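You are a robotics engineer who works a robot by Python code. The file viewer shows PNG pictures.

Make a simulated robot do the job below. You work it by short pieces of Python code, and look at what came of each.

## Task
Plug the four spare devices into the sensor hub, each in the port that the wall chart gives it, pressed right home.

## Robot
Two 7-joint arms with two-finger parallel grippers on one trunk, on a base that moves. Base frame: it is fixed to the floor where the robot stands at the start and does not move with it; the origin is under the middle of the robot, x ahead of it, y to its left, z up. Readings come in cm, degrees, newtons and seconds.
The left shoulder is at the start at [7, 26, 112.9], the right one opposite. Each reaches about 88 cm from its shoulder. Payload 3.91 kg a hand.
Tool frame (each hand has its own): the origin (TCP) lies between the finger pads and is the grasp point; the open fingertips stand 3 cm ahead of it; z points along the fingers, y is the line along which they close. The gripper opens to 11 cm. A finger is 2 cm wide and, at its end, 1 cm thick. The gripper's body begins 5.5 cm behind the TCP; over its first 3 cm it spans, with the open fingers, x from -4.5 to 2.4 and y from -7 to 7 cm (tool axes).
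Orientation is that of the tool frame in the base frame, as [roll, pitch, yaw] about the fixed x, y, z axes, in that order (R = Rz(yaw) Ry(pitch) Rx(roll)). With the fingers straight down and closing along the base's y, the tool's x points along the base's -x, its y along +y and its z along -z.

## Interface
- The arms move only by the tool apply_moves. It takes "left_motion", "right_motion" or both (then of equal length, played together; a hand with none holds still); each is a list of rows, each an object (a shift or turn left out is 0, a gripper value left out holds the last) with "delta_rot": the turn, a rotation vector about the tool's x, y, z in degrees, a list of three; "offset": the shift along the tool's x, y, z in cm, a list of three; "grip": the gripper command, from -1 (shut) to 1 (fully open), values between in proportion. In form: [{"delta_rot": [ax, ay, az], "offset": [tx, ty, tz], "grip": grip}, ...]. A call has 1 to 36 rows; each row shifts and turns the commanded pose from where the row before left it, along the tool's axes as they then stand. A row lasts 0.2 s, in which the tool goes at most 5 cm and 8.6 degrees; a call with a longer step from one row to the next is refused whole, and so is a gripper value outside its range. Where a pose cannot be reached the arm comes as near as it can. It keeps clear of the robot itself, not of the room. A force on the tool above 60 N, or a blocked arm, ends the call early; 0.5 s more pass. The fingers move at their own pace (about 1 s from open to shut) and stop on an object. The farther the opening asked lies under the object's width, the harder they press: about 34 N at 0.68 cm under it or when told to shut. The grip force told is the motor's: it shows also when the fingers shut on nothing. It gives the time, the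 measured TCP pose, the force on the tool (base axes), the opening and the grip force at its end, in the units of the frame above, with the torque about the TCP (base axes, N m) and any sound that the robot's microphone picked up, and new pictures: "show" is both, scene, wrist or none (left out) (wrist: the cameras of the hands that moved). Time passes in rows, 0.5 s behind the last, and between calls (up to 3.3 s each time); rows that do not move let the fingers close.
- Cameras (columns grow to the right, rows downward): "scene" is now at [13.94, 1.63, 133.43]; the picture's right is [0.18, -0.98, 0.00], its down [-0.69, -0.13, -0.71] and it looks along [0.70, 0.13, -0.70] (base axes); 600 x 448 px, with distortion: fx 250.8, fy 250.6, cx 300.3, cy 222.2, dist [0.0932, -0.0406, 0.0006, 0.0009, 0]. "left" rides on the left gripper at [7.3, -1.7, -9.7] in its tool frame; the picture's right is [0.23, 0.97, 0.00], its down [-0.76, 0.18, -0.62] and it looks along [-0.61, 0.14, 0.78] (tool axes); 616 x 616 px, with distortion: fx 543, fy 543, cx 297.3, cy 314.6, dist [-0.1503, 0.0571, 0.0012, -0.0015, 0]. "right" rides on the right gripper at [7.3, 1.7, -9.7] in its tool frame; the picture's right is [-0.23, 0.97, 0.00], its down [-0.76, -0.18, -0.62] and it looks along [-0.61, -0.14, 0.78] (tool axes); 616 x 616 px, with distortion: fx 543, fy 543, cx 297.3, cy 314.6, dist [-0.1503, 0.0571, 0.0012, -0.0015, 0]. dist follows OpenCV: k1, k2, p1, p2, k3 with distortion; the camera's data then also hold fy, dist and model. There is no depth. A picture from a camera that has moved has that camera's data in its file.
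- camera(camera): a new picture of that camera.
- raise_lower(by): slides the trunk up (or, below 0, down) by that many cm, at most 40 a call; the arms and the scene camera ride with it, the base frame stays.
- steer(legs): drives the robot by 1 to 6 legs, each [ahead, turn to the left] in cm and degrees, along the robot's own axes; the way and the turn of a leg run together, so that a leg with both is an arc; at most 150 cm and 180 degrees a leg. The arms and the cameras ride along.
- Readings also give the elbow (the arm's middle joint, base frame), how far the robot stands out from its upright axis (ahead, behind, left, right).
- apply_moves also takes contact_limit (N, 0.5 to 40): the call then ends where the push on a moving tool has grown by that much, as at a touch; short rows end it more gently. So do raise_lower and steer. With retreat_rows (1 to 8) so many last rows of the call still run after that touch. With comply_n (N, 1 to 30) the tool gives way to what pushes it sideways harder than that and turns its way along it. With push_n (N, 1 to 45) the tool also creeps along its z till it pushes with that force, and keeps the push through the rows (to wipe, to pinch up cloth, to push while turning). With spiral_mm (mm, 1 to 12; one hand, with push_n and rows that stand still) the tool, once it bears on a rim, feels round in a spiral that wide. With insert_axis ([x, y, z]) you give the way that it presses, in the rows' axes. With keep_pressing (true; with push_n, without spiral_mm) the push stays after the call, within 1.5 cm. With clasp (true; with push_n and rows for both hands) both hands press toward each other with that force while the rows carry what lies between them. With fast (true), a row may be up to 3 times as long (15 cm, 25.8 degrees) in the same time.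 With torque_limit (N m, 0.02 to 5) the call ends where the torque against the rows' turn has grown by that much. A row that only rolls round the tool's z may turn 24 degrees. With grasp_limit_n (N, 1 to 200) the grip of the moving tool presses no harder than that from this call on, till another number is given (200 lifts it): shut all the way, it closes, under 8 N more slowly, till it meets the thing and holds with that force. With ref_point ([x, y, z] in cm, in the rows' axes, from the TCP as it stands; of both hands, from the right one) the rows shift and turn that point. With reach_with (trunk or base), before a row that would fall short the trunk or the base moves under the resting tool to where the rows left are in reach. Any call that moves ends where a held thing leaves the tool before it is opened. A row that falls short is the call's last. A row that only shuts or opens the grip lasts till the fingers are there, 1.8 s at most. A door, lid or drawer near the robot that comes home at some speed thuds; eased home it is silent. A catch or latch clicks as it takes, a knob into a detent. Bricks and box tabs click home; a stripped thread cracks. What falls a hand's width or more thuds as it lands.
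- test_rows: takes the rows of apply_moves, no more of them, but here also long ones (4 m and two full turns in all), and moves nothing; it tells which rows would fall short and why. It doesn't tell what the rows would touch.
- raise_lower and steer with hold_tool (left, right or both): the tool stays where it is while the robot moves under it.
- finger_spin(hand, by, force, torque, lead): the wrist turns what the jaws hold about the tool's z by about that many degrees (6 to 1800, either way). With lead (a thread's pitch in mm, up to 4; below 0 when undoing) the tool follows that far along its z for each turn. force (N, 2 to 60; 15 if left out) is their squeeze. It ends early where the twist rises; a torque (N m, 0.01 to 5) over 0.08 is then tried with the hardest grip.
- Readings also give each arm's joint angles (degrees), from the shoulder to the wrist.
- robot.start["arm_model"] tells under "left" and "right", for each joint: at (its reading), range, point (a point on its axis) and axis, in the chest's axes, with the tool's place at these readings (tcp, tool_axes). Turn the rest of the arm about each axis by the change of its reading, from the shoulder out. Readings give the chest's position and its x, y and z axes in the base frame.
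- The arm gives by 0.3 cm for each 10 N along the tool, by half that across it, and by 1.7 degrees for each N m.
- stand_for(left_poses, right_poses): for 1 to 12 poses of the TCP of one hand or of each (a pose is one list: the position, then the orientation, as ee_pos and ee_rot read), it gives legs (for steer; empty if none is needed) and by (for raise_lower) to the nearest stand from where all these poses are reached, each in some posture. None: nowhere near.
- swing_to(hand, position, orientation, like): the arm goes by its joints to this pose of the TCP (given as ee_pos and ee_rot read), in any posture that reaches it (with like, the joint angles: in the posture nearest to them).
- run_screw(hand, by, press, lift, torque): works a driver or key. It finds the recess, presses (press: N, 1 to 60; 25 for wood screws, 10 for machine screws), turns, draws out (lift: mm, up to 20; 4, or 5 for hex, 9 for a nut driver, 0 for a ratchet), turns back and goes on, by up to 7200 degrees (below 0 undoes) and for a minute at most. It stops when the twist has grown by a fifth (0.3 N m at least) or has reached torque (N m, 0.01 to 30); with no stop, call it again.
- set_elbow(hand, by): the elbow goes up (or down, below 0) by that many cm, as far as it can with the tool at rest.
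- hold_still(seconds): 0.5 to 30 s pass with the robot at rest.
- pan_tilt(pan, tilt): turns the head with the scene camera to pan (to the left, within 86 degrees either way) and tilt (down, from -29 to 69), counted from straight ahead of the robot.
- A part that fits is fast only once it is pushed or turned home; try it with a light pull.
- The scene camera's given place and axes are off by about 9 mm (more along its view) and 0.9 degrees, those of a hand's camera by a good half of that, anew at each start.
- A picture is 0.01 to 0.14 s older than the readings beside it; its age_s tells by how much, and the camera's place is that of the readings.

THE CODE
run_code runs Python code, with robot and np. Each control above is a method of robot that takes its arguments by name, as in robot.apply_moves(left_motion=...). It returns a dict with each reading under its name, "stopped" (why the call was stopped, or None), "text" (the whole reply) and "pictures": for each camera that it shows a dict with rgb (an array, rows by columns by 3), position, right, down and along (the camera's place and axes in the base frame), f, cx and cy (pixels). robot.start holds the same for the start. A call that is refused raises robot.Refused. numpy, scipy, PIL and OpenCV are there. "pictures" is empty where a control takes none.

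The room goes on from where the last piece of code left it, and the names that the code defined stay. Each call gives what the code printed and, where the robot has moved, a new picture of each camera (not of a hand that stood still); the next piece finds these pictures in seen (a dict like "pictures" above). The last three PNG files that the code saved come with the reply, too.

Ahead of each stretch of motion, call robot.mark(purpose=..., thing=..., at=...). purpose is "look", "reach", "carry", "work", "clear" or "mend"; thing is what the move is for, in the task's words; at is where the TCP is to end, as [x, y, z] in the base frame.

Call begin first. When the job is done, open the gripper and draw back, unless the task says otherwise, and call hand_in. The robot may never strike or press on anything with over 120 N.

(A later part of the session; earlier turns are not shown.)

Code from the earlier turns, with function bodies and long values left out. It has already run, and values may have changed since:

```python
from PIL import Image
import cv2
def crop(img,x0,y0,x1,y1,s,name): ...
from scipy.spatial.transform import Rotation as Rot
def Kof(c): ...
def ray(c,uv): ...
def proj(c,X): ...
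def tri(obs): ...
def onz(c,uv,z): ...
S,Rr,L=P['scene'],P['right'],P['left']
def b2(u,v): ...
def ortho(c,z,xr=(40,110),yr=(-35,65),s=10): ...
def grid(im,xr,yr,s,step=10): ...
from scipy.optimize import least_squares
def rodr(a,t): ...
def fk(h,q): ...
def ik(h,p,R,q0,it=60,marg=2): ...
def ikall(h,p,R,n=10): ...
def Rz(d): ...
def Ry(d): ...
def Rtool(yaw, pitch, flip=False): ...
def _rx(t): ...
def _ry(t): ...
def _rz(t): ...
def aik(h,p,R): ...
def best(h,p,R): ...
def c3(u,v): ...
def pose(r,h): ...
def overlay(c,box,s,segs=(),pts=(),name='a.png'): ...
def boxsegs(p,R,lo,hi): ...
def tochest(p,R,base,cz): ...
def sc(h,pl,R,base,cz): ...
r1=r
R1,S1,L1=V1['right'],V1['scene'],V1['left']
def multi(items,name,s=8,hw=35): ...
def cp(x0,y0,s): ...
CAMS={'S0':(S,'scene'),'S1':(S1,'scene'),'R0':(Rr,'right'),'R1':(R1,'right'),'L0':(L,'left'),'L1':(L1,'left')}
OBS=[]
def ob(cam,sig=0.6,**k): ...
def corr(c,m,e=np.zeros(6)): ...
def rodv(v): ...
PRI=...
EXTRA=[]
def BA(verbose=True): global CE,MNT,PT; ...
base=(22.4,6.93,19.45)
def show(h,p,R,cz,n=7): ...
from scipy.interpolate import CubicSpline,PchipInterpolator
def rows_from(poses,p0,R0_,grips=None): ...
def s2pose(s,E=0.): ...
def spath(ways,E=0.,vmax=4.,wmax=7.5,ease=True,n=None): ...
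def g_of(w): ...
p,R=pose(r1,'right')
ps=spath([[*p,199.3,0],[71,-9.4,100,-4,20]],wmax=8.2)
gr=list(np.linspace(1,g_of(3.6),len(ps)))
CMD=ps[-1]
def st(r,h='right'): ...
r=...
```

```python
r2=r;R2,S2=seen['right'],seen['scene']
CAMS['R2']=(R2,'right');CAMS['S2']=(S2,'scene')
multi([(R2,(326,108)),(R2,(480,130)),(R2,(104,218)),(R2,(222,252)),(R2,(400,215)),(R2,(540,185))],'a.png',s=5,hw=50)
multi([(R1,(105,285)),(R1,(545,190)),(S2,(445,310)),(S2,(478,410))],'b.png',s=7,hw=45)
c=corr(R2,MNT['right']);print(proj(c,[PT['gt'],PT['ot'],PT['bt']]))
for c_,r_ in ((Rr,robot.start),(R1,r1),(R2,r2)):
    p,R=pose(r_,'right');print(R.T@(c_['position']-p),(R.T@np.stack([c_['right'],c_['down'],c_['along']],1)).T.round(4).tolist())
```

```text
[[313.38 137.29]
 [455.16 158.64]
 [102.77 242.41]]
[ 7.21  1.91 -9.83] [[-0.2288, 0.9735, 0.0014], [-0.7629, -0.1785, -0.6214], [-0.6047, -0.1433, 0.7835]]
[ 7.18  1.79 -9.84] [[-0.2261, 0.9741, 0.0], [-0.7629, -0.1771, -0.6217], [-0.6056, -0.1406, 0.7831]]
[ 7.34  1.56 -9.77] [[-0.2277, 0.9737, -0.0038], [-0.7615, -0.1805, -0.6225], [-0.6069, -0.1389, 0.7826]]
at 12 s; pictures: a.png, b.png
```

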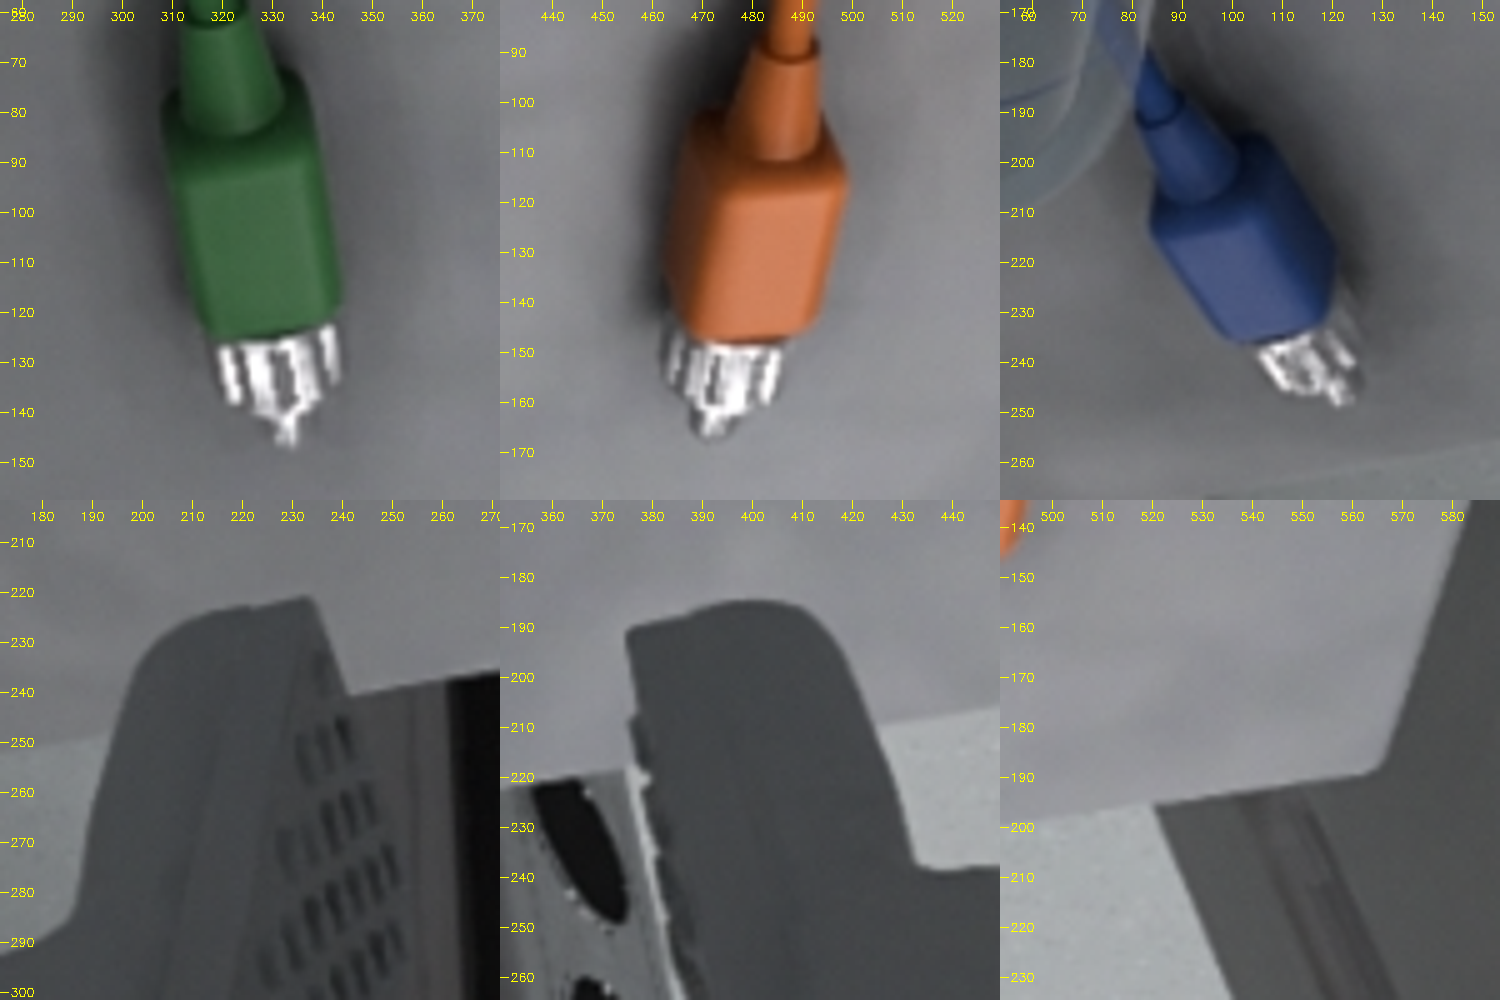

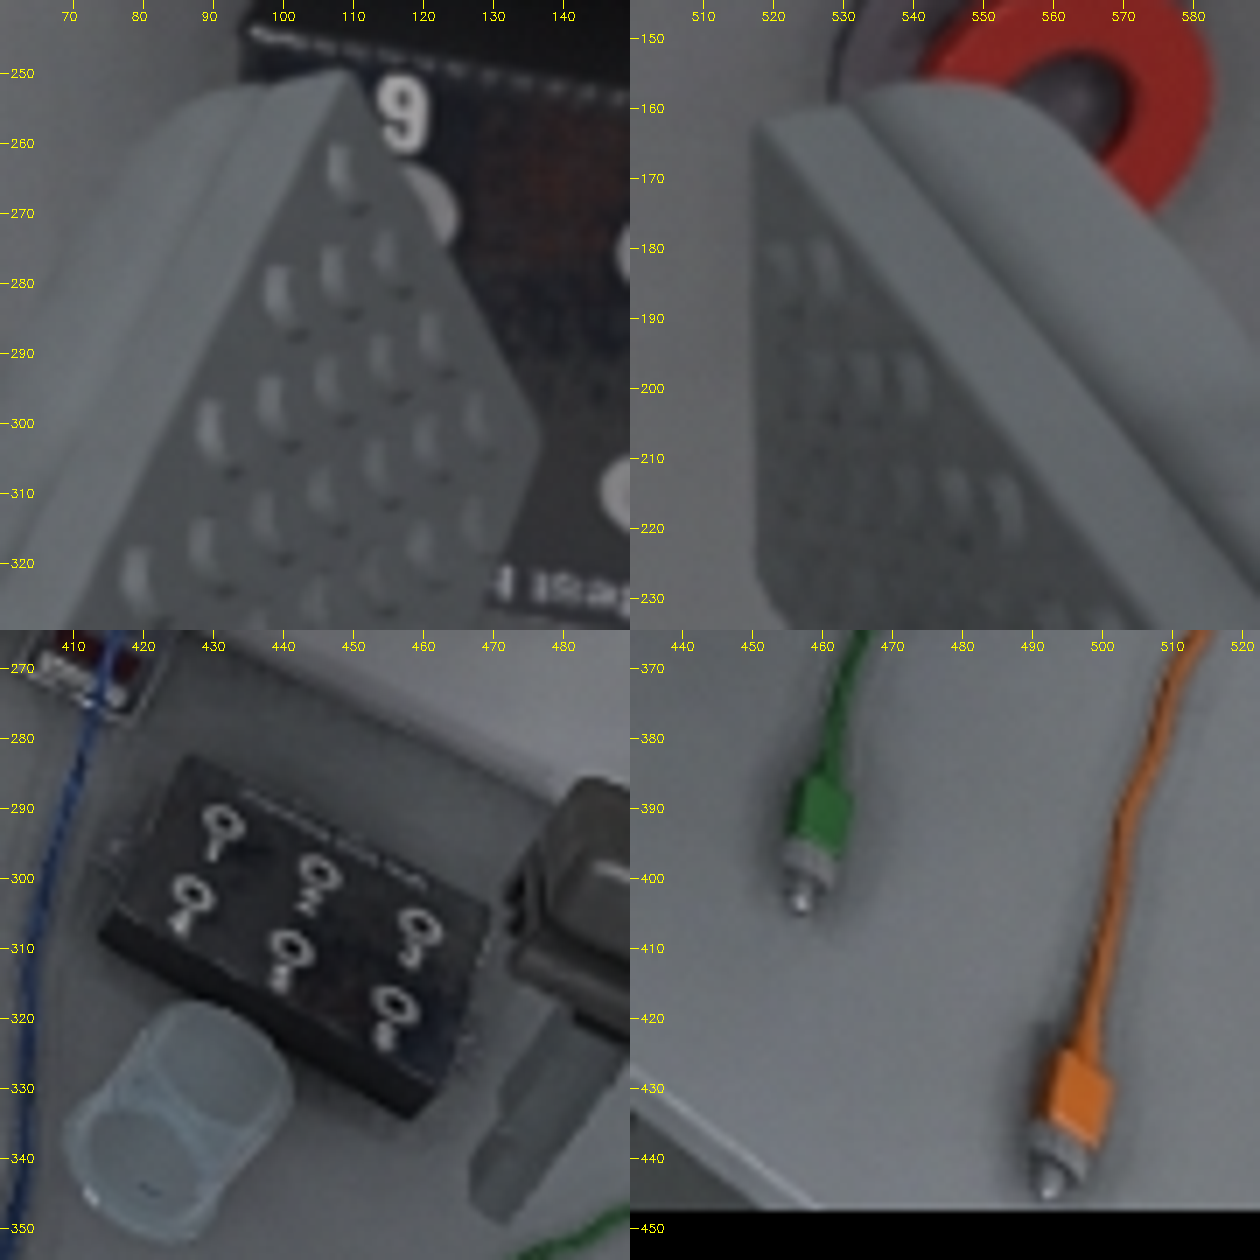

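```python
ob('R2',1,gt=(332.8,142.3),ot=(472,162.3),bt=(121.7,244.5),gb=(328,106.7),ob_=(482.5,131),bb=(102,223.3),tc=(566,189))
ob('R1',.8,gb=(65,75.5),bb=(245.3,47.5),yb=(425.5,156.5))
ob('R0',.8,gb=(391.5,325.3),bb=(528,275.7),ob_=(314.8,308),tc=(242,235.5))
ob('L0',.8,yb=(162.7,274.7))
ob('S2',gt=(457,402.7),ot=(492.5,443.3),P1=(431.3,292),P2=(445.2,299.3),P3=(459.4,307),P4=(427,302.3),P5=(441.1,310),P6=(455.8,318),hR=(458.5,334.5),hL=(413.5,308.5))
ob('S2',1.2,gf=(420.5,339.5),gtop=(430.5,327.5))
rt=np.array([-.2280,.9737,0]);al=np.array([-.6056,-.1418,.7831]);rt/=np.linalg.norm(rt);al-=rt*(al@rt);al/=np.linalg.norm(al)
TC=dict(R2);TC.update(position=np.array([7.28,1.72,-9.73]),right=rt,along=al,down=np.cross(al,rt))
INIT={'fin':np.array([.95,0.,3.]),'dim':np.array([3.,.7,0])}
def fing(M,P):
    a,dy,z=P['fin'];c=corr(TC,M['right'])
    X=[(a,-5.5-dy,z),(-a,-5.5-dy,z),(a,5.5+dy,z),(-a,5.5+dy,z),(a,-1.81-dy,z),(a,1.81+dy,z)]
    U=np.array([(108.5,249.3),(137,302),(517,162),(517,226),(234,220.7),(374.5,190.5)])
    return np.r_[((proj(c,X)-U)/np.array([1,1.5,1,2.5,1,1])[:,None]).ravel(),(a-.95)/.1,dy/.06,(z-3)/.07]
EXTRA.append(fing)
EXTRA.append(lambda M,P:[(np.linalg.norm((P[a]-P[b])[:2])-P['dim'][0])/.05 for a,b in (('gt','gb'),('bt','bb'),('ot','ob_'),('yt','yb'))]+[(P[b][2]-P['gt'][2]-P['dim'][1])/.04 for b in ('gb','bb','ob_','yb')]+[(P['gt'][2]-P['tc'][2]-P['dim'][1])/.07,(P['tc'][2]-P['hR'][2])/.07,P['dim'][2]])
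import inspect
def BA(verbose=True,only=None):
    global MNT,PT,CE
    names=sorted({o[1] for o in OBS}|set(INIT));cams=list(CAMS);types=list(PRI)
    X0=[]
    for n in names:
        oo=[(CAMS[c][0],uv) for c,m,uv,s in OBS if m==n]
        X0.append(PT[n] if n in PT else INIT[n] if n in INIT else tri(oo)[0] if len(oo)>1 else onz(*oo[0],86))
    x0=np.r_[np.ravel([MNT[t] for t in types]),np.ravel([CE.get(c,np.zeros(6)) for c in cams]),np.ravel(X0)]
    def un(x): return dict(zip(types,x[:18].reshape(3,6))),dict(zip(cams,x[18:18+6*len(cams)].reshape(-1,6))),dict(zip(names,x[18+6*len(cams):].reshape(-1,3)))
    byc={c:[o for o in OBS if o[0]==c] for c in cams}
    def fun(x,rep=False):
        M,E,Pn=un(x);rs=[M[t]/PRI[t] for t in types]
        for c in cams:
            rs.append(E[c]/(np.array([.15,.15,.12,.15,.15,.18]) if c[1:]=='0' else np.array([.1,.1,.1,.12,.12,.12])))
            if not byc[c]:continue
            uv=proj(corr(CAMS[c][0],M[CAMS[c][1]],E[c]),[Pn[o[1]] for o in byc[c]])
            for o,q in zip(byc[c],uv):
                rs.append((q-o[2])/o[3])
                if rep and np.abs(rs[-1]).max()>2:print('  res',c,o[1],q-o[2])
        for g in EXTRA:
            rs.append(np.ravel(g(M,Pn)))
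            if rep and np.abs(rs[-1]).max()>2:print('  extra',rs[-1])
        return np.concatenate(rs)
    s=least_squares(fun,x0,loss='soft_l1',f_scale=2,max_nfev=15)
    MNT,CE,PT=un(s.x);sd=un(np.sqrt(np.diag(np.linalg.pinv(s.jac.T@s.jac))))
    if verbose:
        fun(s.x,True);print('cost',s.cost)
        for t in types:print(t,MNT[t],sd[0][t])
        for c in cams:
            if c[0]=='R':print(c,CE[c])
        for n in names:
            if only is None or n in only:print(n,PT[n],sd[2][n])
BA()
for a,b in (('gt','gb'),('ot','ob_'),('bt','bb'),('yt','yb')):
    d=PT[b]-PT[a];print(a,np.degrees(np.arctan2(d[1],d[0])))
```

```text
res R0 tc [-1.62 10.26]
cost 50.90710406845117
scene [-0.63  0.37 -0.77  0.58 -0.03  0.01] [0.28 0.3  0.24 0.25 0.24 0.2 ]
right [-0.27  0.05 -0.01 -0.06 -0.47  0.17] [0.05 0.07 0.1  0.2  0.17 0.13]
left [-0.12 -0.23 -0.09  0.11 -0.11  0.01] [0.24 0.24 0.28 0.28 0.29 0.26]
R0 [ 0.1  -0.01  0.06 -0.06 -0.04  0.15]
R1 [0.   0.03 0.   0.05 0.04 0.02]
R2 [ 0.03  0.1  -0.01  0.06  0.01 -0.15]
P1 [86.81  0.   87.63] [0.26 0.14 0.31]
P2 [86.36 -3.58 87.63] [0.25 0.14 0.31]
P3 [85.91 -7.15 87.63] [0.26 0.16 0.31]
P4 [82.84  0.49 87.63] [0.23 0.13 0.31]
P5 [82.4  -3.09 87.63] [0.23 0.14 0.31]
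P6 [81.95 -6.66 87.63] [0.23 0.15 0.31]
bb [62.41  3.92 86.24] [0.1  0.1  0.17]
bt [59.85  4.32 85.65] [0.1  0.1  0.17]
dim [2.59 0.61 0.  ] [0.04 0.05 1.  ]
fin [0.95 0.07 2.98] [0.02 0.03 0.07]
gb [65.42 -9.67 86.25] [0.1  0.11 0.17]
gf [72.51 -0.22 84.96] [0.15 0.12 0.23]
gt [62.84 -9.41 85.64] [0.1  0.1  0.17]
gtop [72.49 -0.22 93.03] [0.17 0.12 0.29]
hL [80.73  2.88 84.91] [0.19 0.13 0.23]
hR [79.34 -8.41 84.92] [0.17 0.13 0.21]
ob_ [ 61.53 -16.65  86.25] [0.11 0.12 0.17]
ot [ 58.99 -16.21  85.67] [0.11 0.11 0.17]
red [67.61 29.89 87.06] [0.19 0.18 0.29]
scr [86.53  2.81 83.63] [0.68 0.16 0.9 ]
tc [ 53.83 -22.01  84.9 ] [0.2  0.14 0.21]
white [72.52 39.5  89.01] [0.36 0.2  0.42]
yb [69.25 18.78 86.26] [0.12 0.14 0.17]
ycap [86.68 28.65 86.37] [0.4  0.23 0.41]
yt [66.66 18.85 85.64] [0.12 0.13 0.18]
gt -5.873275954242484
ot -9.961942920150479
bt -8.917721025106033
yt -1.629511966913472
at 12 s; pictures: none, as the robot has not moved
```

```python
def go(ps,grips=None,**k):
    global CMD,r
    r=robot.apply_moves(right_motion=rows_from(ps,*CMD,grips),**k)
    CMD=ps[-1];st(r);return r
def uv_(yaw): return np.array([np.cos(np.radians(yaw)),np.sin(np.radians(yaw)),0])
E=2.78
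G=np.array([65.42,-9.67,85.63])+.2*uv_(-5.9)
s0=[*(CMD[0]+E*CMD[1][:,2]),-4,20]
ps=spath([s0,[*(G+np.array([.6,-.06,2.2])),-5.9,24]],E=E,vmax=3)
print(len(ps),robot.test_rows(right_motion=rows_from(ps,*CMD))['text'])
robot.mark(purpose='reach',thing='plug of the dish sensor (green)',at=s2pose([*G,-5.9,24],E)[0].tolist())
go(ps,list(np.linspace(g_of(3.6),g_of(3.0),len(ps))))
```

```text
6 every row is in reach
t 14.1 stopped None pos [67.11 -9.91 90.34] dp [-0.23 -0.04 -0.03] dr [-0.09  0.01  0.14] F [-0.4, 0.4, -0.9] T [-0.01, 0.03, -0.01] w 3.03 0.1 
 q [86.0, 44.7, -124.6, 106.4, -56.9, 11.2, -6.3] elbow [72.76, -29.22, 129.22] chest [22.15, 7.0, 132.81]
at 14 s; pictures: scene, right
```

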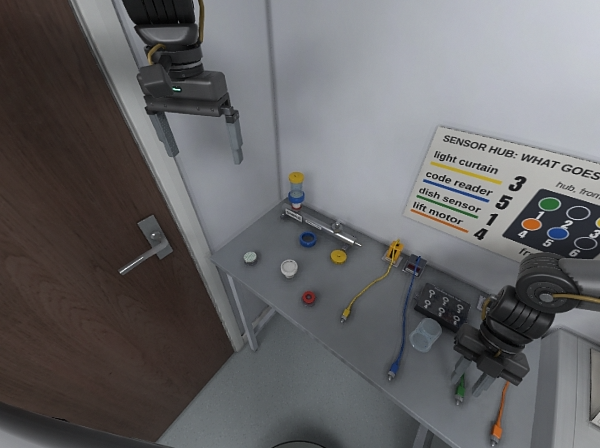

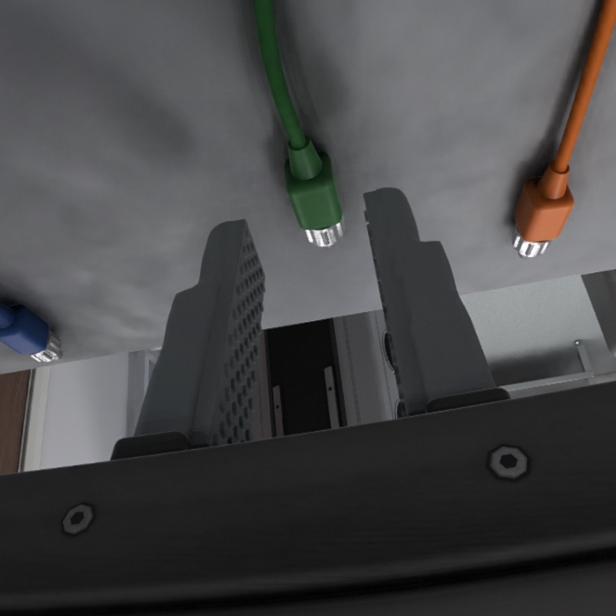

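```python
r3=r;R3=seen['right'];CAMS['R3']=(R3,'right')
def circ(c,R,rad,n=16):
    P_=[c+rad*(np.cos(a)*R[:,1]+np.sin(a)*R[:,2]) for a in np.linspace(0,2*np.pi,n+1)];return list(zip(P_,P_[1:]))
def plugsegs(c,R,hw=.68):
    # R[:,0] points to the lead
    return boxsegs(c,R,(-1,-hw,-hw),(1,hw,hw))+circ(c-2*R[:,0],R,.75)+circ(c-2.6*R[:,0],R,.27,8)+circ(c+2*R[:,0],R,.3,8)+[(c-2*R[:,0],c-2.88*R[:,0])]
c=corr(R3,MNT['right'])
sg=plugsegs(np.array([65.42,-9.67,85.63]),Rz(-5.9))+plugsegs(np.array([61.53,-16.65,85.63]),Rz(-10))
overlay(c,(260,120,380,260),7,sg,[PT['gb']],'a.png')
overlay(c,(490,140,600,270),7,sg,[PT['ob_']],'b.png')
multi([(R3,(315,197)),(R3,(545,212))],'c.png',s=6,hw=60)
print(proj(c,[PT['gb'],PT['ob_'],PT['bb']]))
p,R=CMD;print(R.T@(R3['position']-p))
```

```text
[[311.04 203.41]
 [546.85 219.61]
 [ 14.23 341.5 ]]
[ 6.95  1.6  -9.54]
at 14 s; pictures: a.png, b.png, c.png
```

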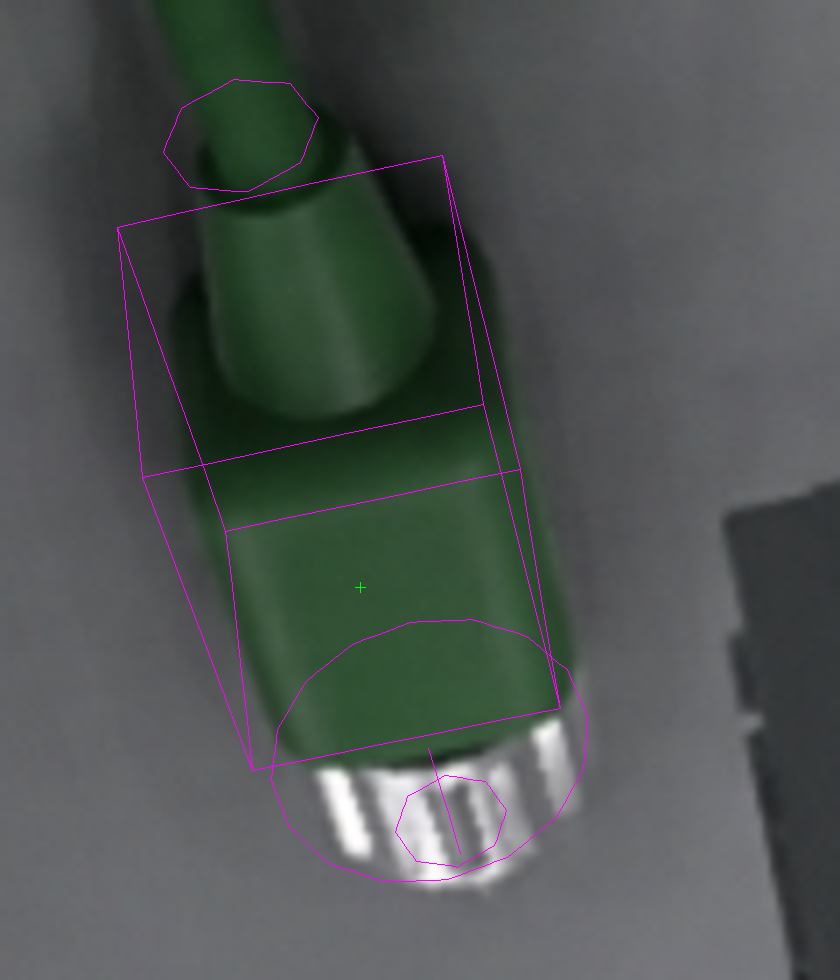

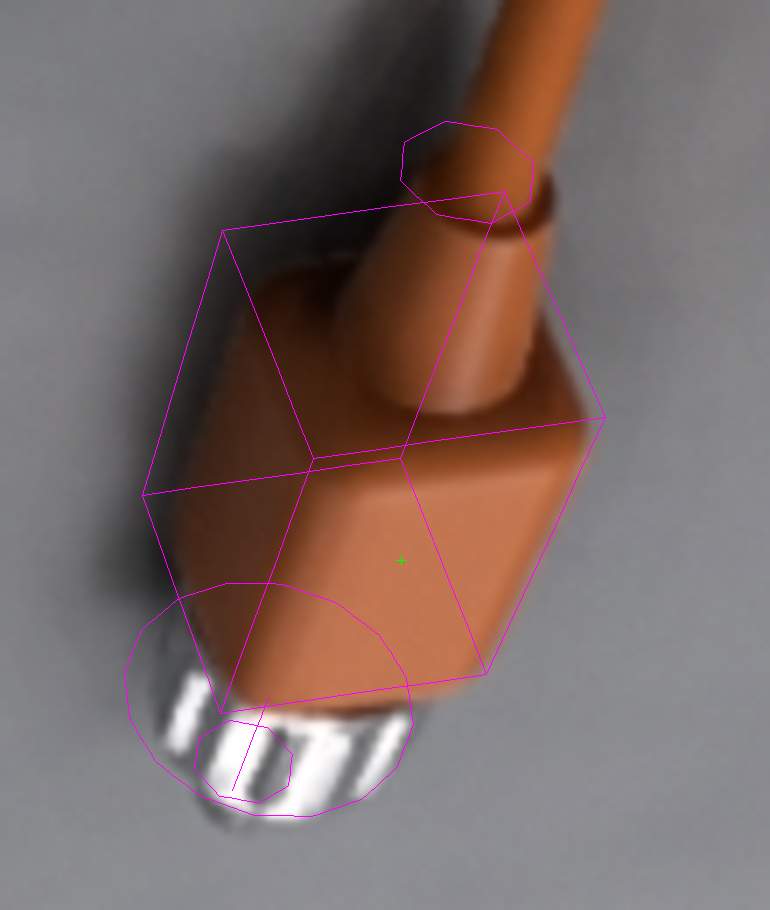

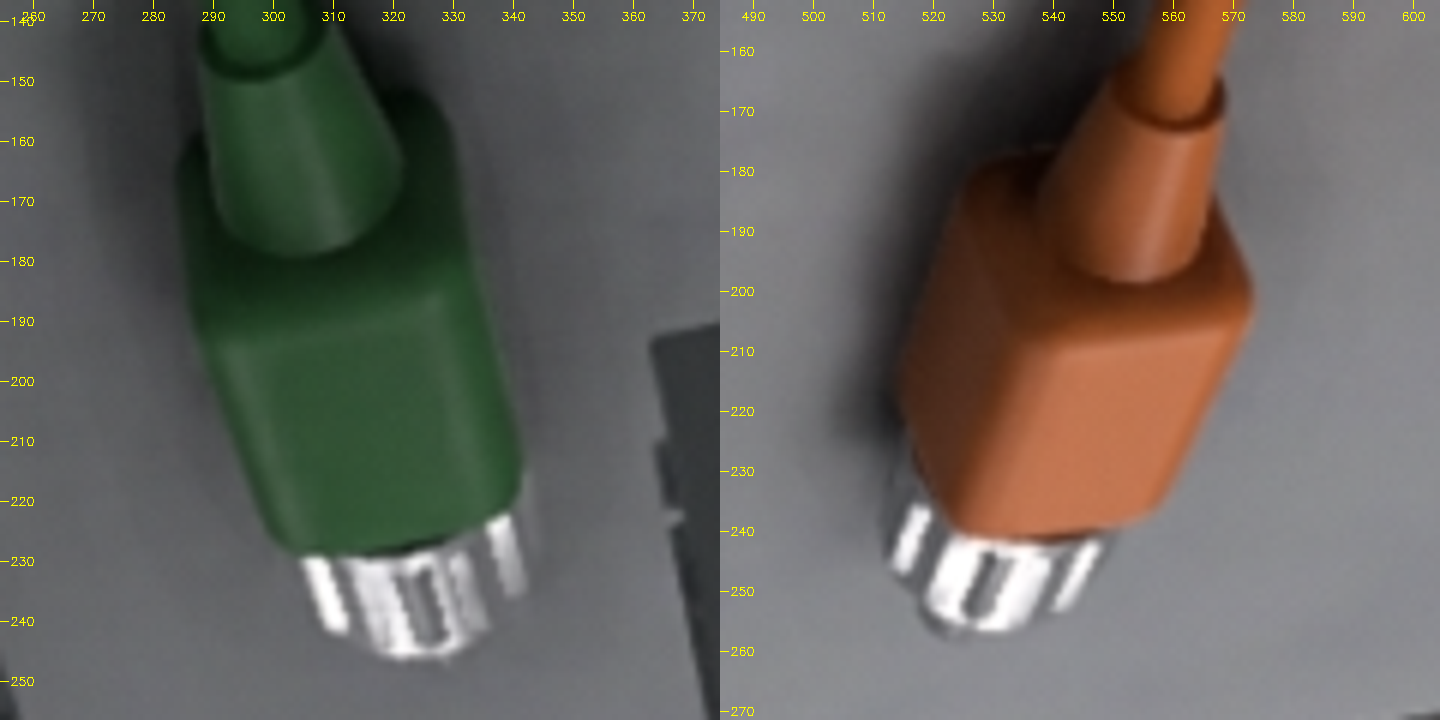

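```python
CMD=(CMD[0]+np.array([-.2,.02,0]),CMD[1])
TB=np.stack([TC['right'],TC['down'],TC['along']],1)
def cam_at(c,p,R):
    d=dict(c);d['position']=p+R@TC['position'];d['right'],d['down'],d['along']=(R@TB).T;return d
def fuse(c,r_,cmd=None,w=1.5):
    p1,Ra=pose(r_,'right');Rb=np.stack([c['right'],c['down'],c['along']],1)@TB.T;p2=c['position']-Rot.from_matrix(Rb).as_matrix()@TC['position']
    ps_=[p1,p2];Rs=[Ra,Rb];ws=[1,1]
    if cmd is not None:ps_.append(cmd[0]);Rs.append(cmd[1]);ws.append(w)
    return np.average(ps_,0,ws),Rot.from_matrix(np.array(Rs)).mean(ws).as_matrix()
F3=fuse(R3,r3,CMD);print(F3[0],CMD[0])
R3f=cam_at(R3,*F3);CAMS['R3']=(R3f,'right')
R2f=cam_at(R2,*fuse(R2,r2,(s2pose([70.8,-9.38,100,-4,20])[0],Rtool(-4,20,1))));CAMS['R2']=(R2f,'right')
CAMS['R1']=(cam_at(R1,*fuse(R1,r1)),'right');CAMS['R0']=(cam_at(Rr,*fuse(Rr,robot.start)),'right')
OBS[:]=[o for o in OBS if not(o[0]=='R0' and o[1]=='tc')]
ob('R3',1.2,gb=(315,207.5),ob_=(548,222.5),bb=(19,342))
BA(only=('gb','gt','ob_','ot','bb','bt','tc','dim','P1','hR','fin'))
```

```text
[67.08 -9.84 90.36] [67.14 -9.85 90.37]
cost 19.635952178496275
scene [-0.61  0.51 -0.74  0.63  0.11  0.07] [0.27 0.31 0.23 0.25 0.24 0.2 ]
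right [-0.28  0.05 -0.01 -0.05 -0.47  0.21] [0.05 0.07 0.1  0.19 0.16 0.13]
left [-0.21 -0.26 -0.08  0.15 -0.21  0.06] [0.24 0.24 0.28 0.28 0.3  0.26]
R0 [ 0.06 -0.01  0.01 -0.01 -0.04 -0.01]
R1 [ 0.   -0.02 -0.01 -0.01  0.04 -0.05]
R2 [ 0.01  0.04  0.04  0.01  0.02 -0.03]
R3 [ 0.02 -0.   -0.02  0.05 -0.01  0.03]
P1 [86.64 -0.19 87.72] [0.25 0.12 0.29]
bb [62.36  3.78 86.18] [0.09 0.08 0.13]
bt [59.79  4.18 85.66] [0.09 0.08 0.14]
dim [ 2.6   0.53 -0.  ] [0.04 0.05 1.  ]
fin [0.95 0.07 2.99] [0.02 0.02 0.07]
gb [65.32 -9.82 86.2 ] [0.09 0.07 0.13]
gt [62.74 -9.54 85.67] [0.09 0.08 0.14]
hR [79.08 -8.54 85.12] [0.16 0.11 0.18]
ob_ [ 61.43 -16.8   86.19] [0.11 0.08 0.13]
ot [ 58.89 -16.33  85.66] [0.1  0.08 0.14]
tc [ 54.21 -22.11  85.13] [0.2  0.13 0.17]
at 14 s; pictures: none, as the robot has not moved
```

```python
def cur(E,yaw,pitch): return [*(CMD[0]+E*CMD[1][:,2]),yaw,pitch]
def line(a,b,fr,E): return [s2pose(np.array(a)+(np.array(b)-np.array(a))*f,E) for f in fr]
G=np.array([65.32,-9.82,85.62])+.2*uv_(-6)
ps=line(cur(E,-5.9,24),[*G,-6,24],[.2,.42,.64,.8,.9,.96,1],E)
go(ps,contact_limit=4)
if r['stopped'] is None:
    r=robot.apply_moves(right_motion=[{'grip':-1}]);st(r)
```

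```text
t 15.8 stopped None pos [ 66.79 -10.02  88.28] dp [ 0.15 -0.06  0.12] dr [-0.09  0.01  0.24] F [-0.5, 0.4, 0.2] T [0.02, -0.01, 0.02] w 3.03 0.0 
 q [83.0, 43.9, -124.9, 104.4, -55.3, 9.7, -7.5] elbow [72.42, -28.88, 127.73] chest [22.16, 6.99, 132.81]
t 16.6 stopped None pos [66.61 -9.99 88.12] dp [-0.03 -0.03 -0.04] dr [-0.09  0.01  0.24] F [1.0, 0.1, -0.1] T [-0.01, -0.02, 0.05] w 1.29 33.9 
 q [83.0, 43.8, -124.8, 104.4, -55.3, 9.7, -7.4] elbow [72.4, -28.57, 127.64] chest [22.17, 7.0, 132.81]
at 17 s; pictures: scene, right
```

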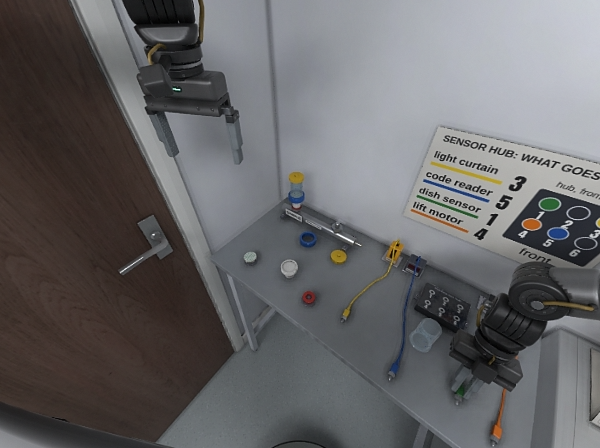

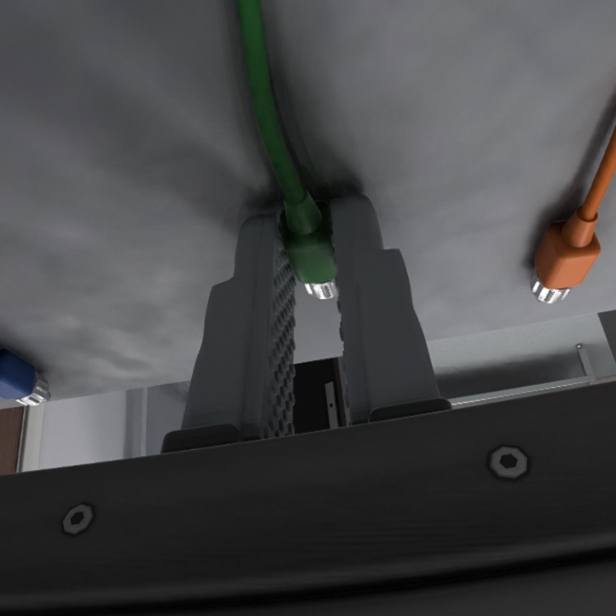

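```python
r4=r;R4=seen['right']
TCc=lambda c:dict(corr(TC,MNT['right']),rgb=c['rgb'])
def inhand(theta,sh=.2,dz=0,dy=0):
    Rg=Rtool(0,theta,1);Rp=Rg.T;return np.array([0,dy,E])+Rp@np.array([-sh,0,dz]),Rp
c_t,R_t=inhand(24,.2,-.04)
overlay(TCc(R4),(250,170,370,320),7,plugsegs(c_t,R_t,.65),[],'a.png')
C=lambda n:corr(CAMS[n][0],MNT[CAMS[n][1]],CE[n])
f=cp(390,180,5)
print('green anchor',tri([(C('S1'),f(797,362)),(C('S0'),b2(805,250))]))
print('blue anchor',tri([(C('S1'),f(268,156)),(C('S0'),b2(426,183)),(C('R1'),(249,396))]))
print('yellow anchor',tri([(C('S0'),b2(312,133)),(C('R1'),(317,424))]))
for z in (88,89,90,91):print('orange anchor',onz(C('S1'),f(1005,446),z))
xr=(55,100);yr=(-32,25)
Image.fromarray(grid(ortho(C('S1'),85,xr,yr,18),xr,yr,18,5)).save('b.png')
Image.fromarray(grid(ortho(C('R1'),85,xr,yr,18),xr,yr,18,5)).save('c.png')
```

```text
green anchor (array([ 91.98, -15.31,  89.33]), [0.02, 0.02])
blue anchor (array([93.85,  5.87, 90.53]), [0.13, 0.1, 0.06])
yellow anchor (array([95.07, 12.72, 92.48]), [0.02, 0.02])
orange anchor [ 92.53 -23.17  88.  ]
orange anchor [ 91.24 -22.37  89.  ]
orange anchor [ 89.95 -21.58  90.  ]
orange anchor [ 88.67 -20.78  91.  ]
at 17 s; pictures: a.png, b.png, c.png
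```

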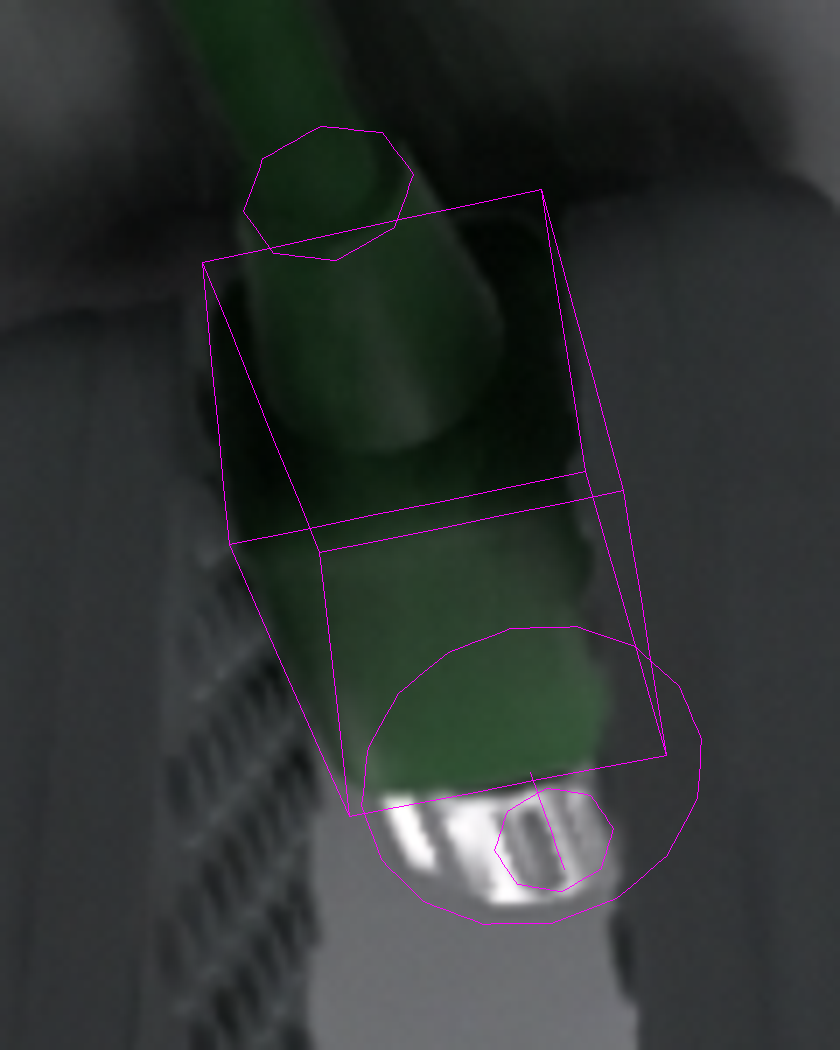

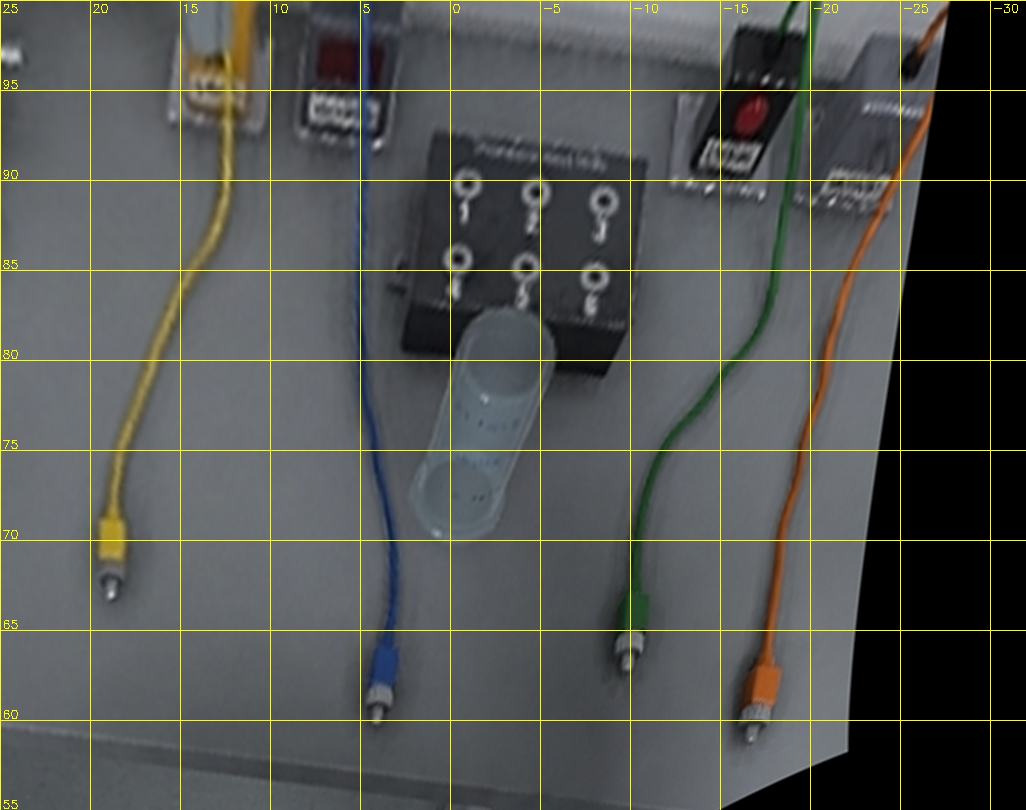

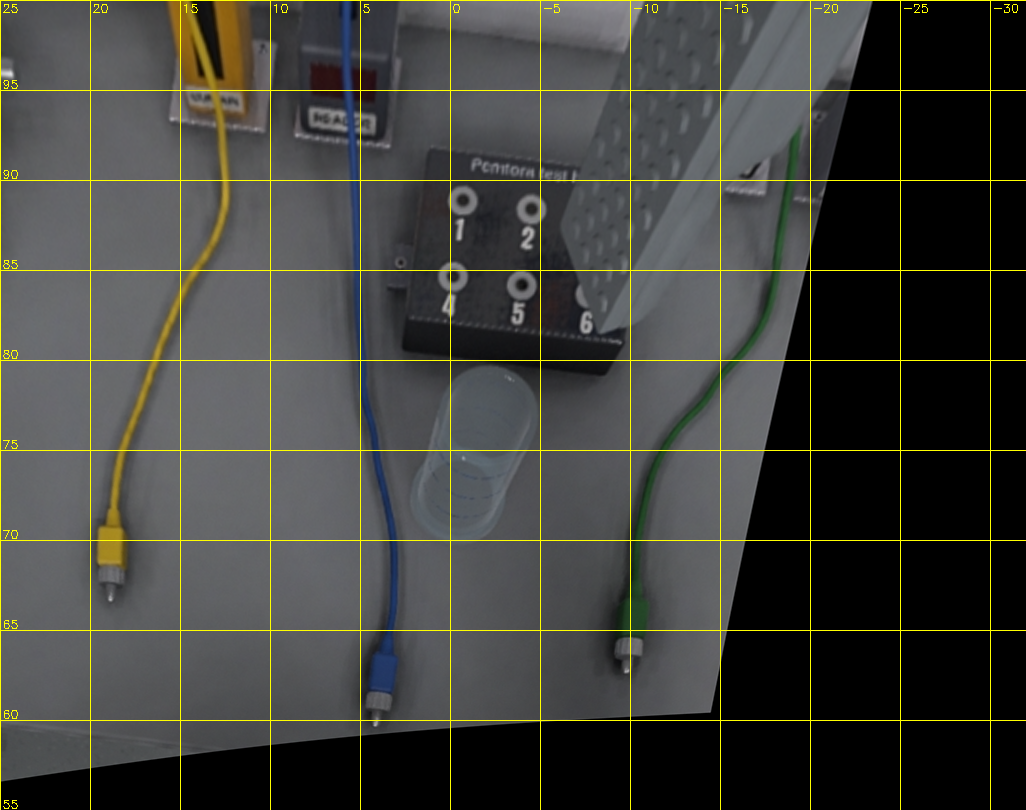

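```python
def boxpts(lo,hi,d=.7):
    g=[np.linspace(a,b,max(2,int((b-a)/d)+1)) for a,b in zip(lo,hi)]
    X=np.stack(np.meshgrid(*g,indexing='ij'),-1).reshape(-1,3)
    return X[((X==np.array(lo))|(X==np.array(hi))).any(1)]
def handpts(w=1.3):
    h=w/2;P_={}
    P_['fing']=np.vstack([boxpts((-1,s*h if s>0 else -h-t,z0),(1,h+t if s>0 else -h,z1),.4) for s in (1,-1) for t,z0,z1 in ((1.,.5,3.),(1.6,-5.5,.5))])
    P_['body']=boxpts((-4.5,-5.6,-10.),(2.4,5.6,-5.5))
    a=np.linspace(0,2*np.pi,24)
    P_['wrist']=np.vstack([np.c_[rr*np.cos(a),rr*np.sin(a),a*0+z] for z,rr in ((-11,3.8),(-13,4),(-15,4.3),(-17,5),(-19,5.3),(-21,5.3),(-23,5))])
    P_['cam']=TC['position']+boxpts((-1.9,-1.9,-3.7),(1.9,1.9,0.1))@TB.T
    return P_
def dbox(X,c,yaw,hx,hy,ztop):
    Y=(X-np.array([c[0],c[1],0]))@Rz(yaw);q=np.c_[np.abs(Y[:,0])-hx,np.abs(Y[:,1])-hy,Y[:,2]-ztop]
    return np.linalg.norm(np.maximum(q,0),axis=1)+np.minimum(q.max(1),0)
def dcyl(X,c,rad,ztop):
    q=np.c_[np.hypot(X[:,0]-c[0],X[:,1]-c[1])-rad,X[:,2]-ztop]
    return np.linalg.norm(np.maximum(q,0),axis=1)+np.minimum(q.max(1),0)
OBST={'table':lambda X:X[:,2]-85.,'wall':lambda X:-(X-np.array([97.3,0,0]))@uv_(-7.1),
 'glass':lambda X:dcyl(X,PT['gf'],2.15,93.15),'hub':lambda X:dbox(X,(84.4,-3.3),-7.1,4.6,5.7,87.75),
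 'gdev':lambda X:dbox(X,(91.9,-15.3),-7.1,1.8,1.9,89.6),'odev':lambda X:dbox(X,(91,-22.3),-7.1,2.2,2.3,89.6),
 'bdev':lambda X:dbox(X,(94.2,5.8),-7.1,1.8,2.2,90.7),'ydev':lambda X:dbox(X,(95.1,12.7),-7.1,1.6,1.7,92.7)}
def clear(ps,w=1.3,thr=2.5):
    H=handpts(w);out={}
    for i,(p,R) in enumerate(ps):
        for k,X in H.items():
            Y=p+X@R.T
            for o,fn in OBST.items():
                d=fn(Y).min()
                if d<thr and d<out.get((k,o),(9,))[0]:out[(k,o)]=(round(float(d),1),i)
    return out
WA=[cur(E,-6,24),[67.3,-10.4,90.5,-4,18],[73.5,-12,98,14,-14],[79.5,-12,101,35,-42]]
WB=[WA[-1],[86.5,-5,100,52,-61],[87.2,-1,96,58,-66],[86.65,-.2,92.8,58,-66]]
pa=spath(WA,E,vmax=3.2,wmax=6.5);pb=spath(WB,E,vmax=3,wmax=6)
print(len(pa),len(pb),clear(pa),clear(pb),clear([s2pose([86.65,-.2,89.9,58,-66],E)]))
print(robot.test_rows(right_motion=rows_from(pa+pb,*CMD))['text'])
print([best('right',*tochest(a,b,base,133)) for a,b in pa+pb])
cw=lambda p,R:corr(cam_at(TC,p,R),MNT['right'])
PN=['P%d'%i for i in range(1,7)]
print(proj(cw(*pa[-1]),[PT[k] for k in PN]).round(0).tolist());print(proj(cw(*pb[-1]),[PT[k] for k in PN]).round(0).tolist())
```

```text
15 9 {('fing', 'table'): (1.3, 0), ('body', 'glass'): (2.5, 0)} {} {('fing', 'hub'): (1.1, 0), ('body', 'hub'): (1.4, 0)}
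every row is in reach
[20, 18, 20, 14, 13, 15, -1, -1, -1, -1, -1, -1, -1, -1, -1, 13, 17, 22, 27, 32, 37, 41, 43, 45]
[[206.0, 86.0], [259.0, 114.0], [315.0, 144.0], [168.0, 146.0], [220.0, 176.0], [275.0, 208.0]]
[[339.0, 322.0], [399.0, 404.0], [468.0, 501.0], [242.0, 384.0], [293.0, 473.0], [354.0, 577.0]]
at 17 s; pictures: scene
```

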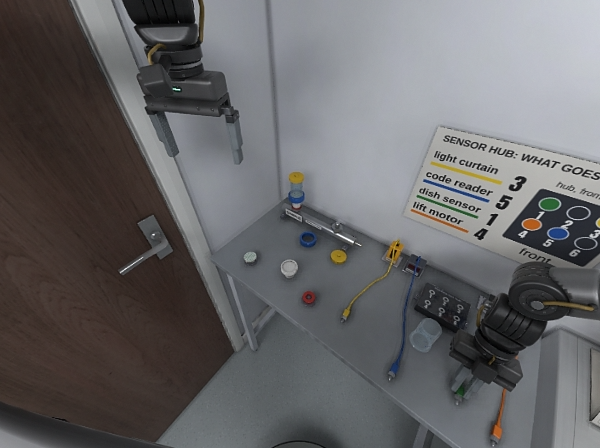

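```python
robot.mark(purpose='carry',thing='plug of the dish sensor (green) to port 1',at=s2pose([86.65,-.2,92.8,58,-66],E)[0].tolist())
go(pa)
```

```text
t 20.0 stopped None pos [ 78.01 -13.07 103.2 ] dp [ 0.03 -0.    0.13] dr [-0.12  0.16  0.2 ] F [-0.6, 0.3, 0.5] T [-0.03, 0.01, 0.0] w 1.29 34.3 
 q [90.4, 77.9, -117.4, 131.6, -26.4, -36.0, -75.4] elbow [59.64, -46.26, 131.56] chest [22.17, 6.98, 132.85]
at 20 s; pictures: scene, right
```

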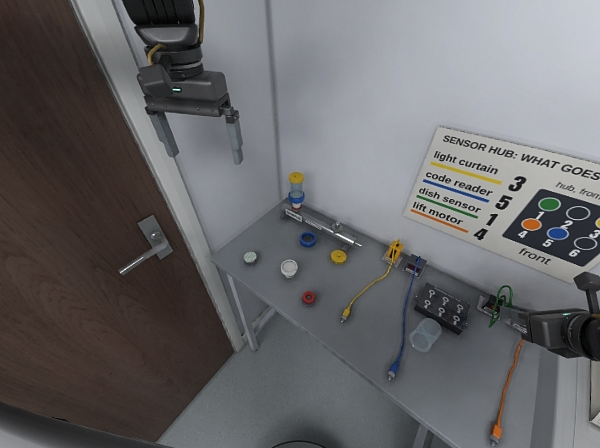

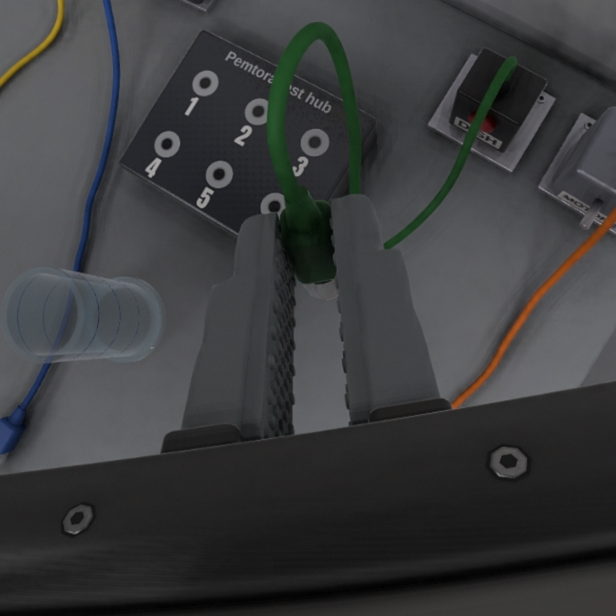

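```python
r5=r;R5=seen['right'];CAMS['R5']=(cam_at(R5,*fuse(R5,r5,CMD)),'right')
from scipy.ndimage import map_coordinates
def findport(c,X,rng_=.5):
    g=c['rgb'].astype(float).mean(2);s=40;h=1.3
    im=ortho(dict(c,rgb=g.astype('f')),X[2],(X[0]-h,X[0]+h),(X[1]-h,X[1]+h),s)
    yy,xx=np.mgrid[-34:35,-34:35]/s;rr=np.hypot(xx,yy)
    T=(1/(1+np.exp((rr-.73)/.03)))*(1/(1+np.exp((.3-rr)/.03)))
    m=cv2.matchTemplate(im,T.astype('f'),cv2.TM_CCOEFF_NORMED);m=cv2.resize(m,None,fx=4,fy=4,interpolation=cv2.INTER_CUBIC)
    i,j=np.unravel_index(m.argmax(),m.shape);Y=np.array([X[0]+h-((i+.5)/4-.5+34)/s,X[1]+h-((j+.5)/4-.5+34)/s,X[2]])
    return proj(c,Y)[0],m.max(),Y
c=corr(CAMS['R5'][0],MNT['right'])
for k in PN[:5]:
    uv,sc_,Y=findport(c,PT[k]);print(k,uv,round(sc_,2),Y-PT[k])
    if k!='P2':ob('R5',.4,**{k:uv})
ob('R5',1,gtop=(50,314),bb=(7,433)) if False else None
BA(only=PN+['gf','gtop','bb','hR','tc'])
crop(R5['rgb'],110,20,400,310,4,'a.png')
```

```text
P1 [204.77  82.71] 0.93 [0.14 0.21 0.  ]
P2 [257.21 111.11] 0.87 [0.12 0.21 0.  ]
P3 [314.22 141.96] 0.93 [0.12 0.13 0.  ]
P4 [166.68 143.66] 0.93 [0.08 0.21 0.  ]
P5 [218.66 173.87] 0.93 [0.07 0.18 0.  ]
cost 20.365475676527023
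scene [-0.64  0.55 -0.78  0.73  0.14  0.02] [0.27 0.29 0.23 0.23 0.23 0.19]
right [-0.28  0.03 -0.04 -0.18 -0.46  0.21] [0.05 0.06 0.09 0.16 0.15 0.13]
left [-0.22 -0.22 -0.12  0.11 -0.21  0.04] [0.24 0.23 0.28 0.28 0.3  0.26]
R0 [ 0.06 -0.   -0.    0.   -0.03 -0.01]
R1 [-0.01 -0.02  0.02 -0.02  0.03 -0.04]
R2 [ 0.03  0.05  0.04  0.01  0.02 -0.03]
R3 [ 0.02  0.01 -0.    0.05 -0.    0.02]
R5 [-0.02 -0.02 -0.04 -0.03  0.02  0.  ]
P1 [86.63 -0.16 87.9 ] [0.12 0.09 0.19]
P2 [86.18 -3.74 87.9 ] [0.12 0.08 0.19]
P3 [85.72 -7.31 87.9 ] [0.12 0.08 0.19]
P4 [82.67  0.34 87.9 ] [0.11 0.08 0.19]
P5 [82.21 -3.23 87.9 ] [0.11 0.08 0.19]
P6 [81.75 -6.8  87.9 ] [0.11 0.08 0.19]
bb [62.4   3.78 86.25] [0.07 0.08 0.11]
gf [72.38 -0.36 85.25] [0.13 0.09 0.18]
gtop [72.37 -0.36 93.22] [0.15 0.1  0.26]
hR [79.14 -8.53 85.21] [0.14 0.1  0.16]
tc [ 54.27 -22.08  85.22] [0.19 0.13 0.15]
at 20 s; pictures: a.png
```

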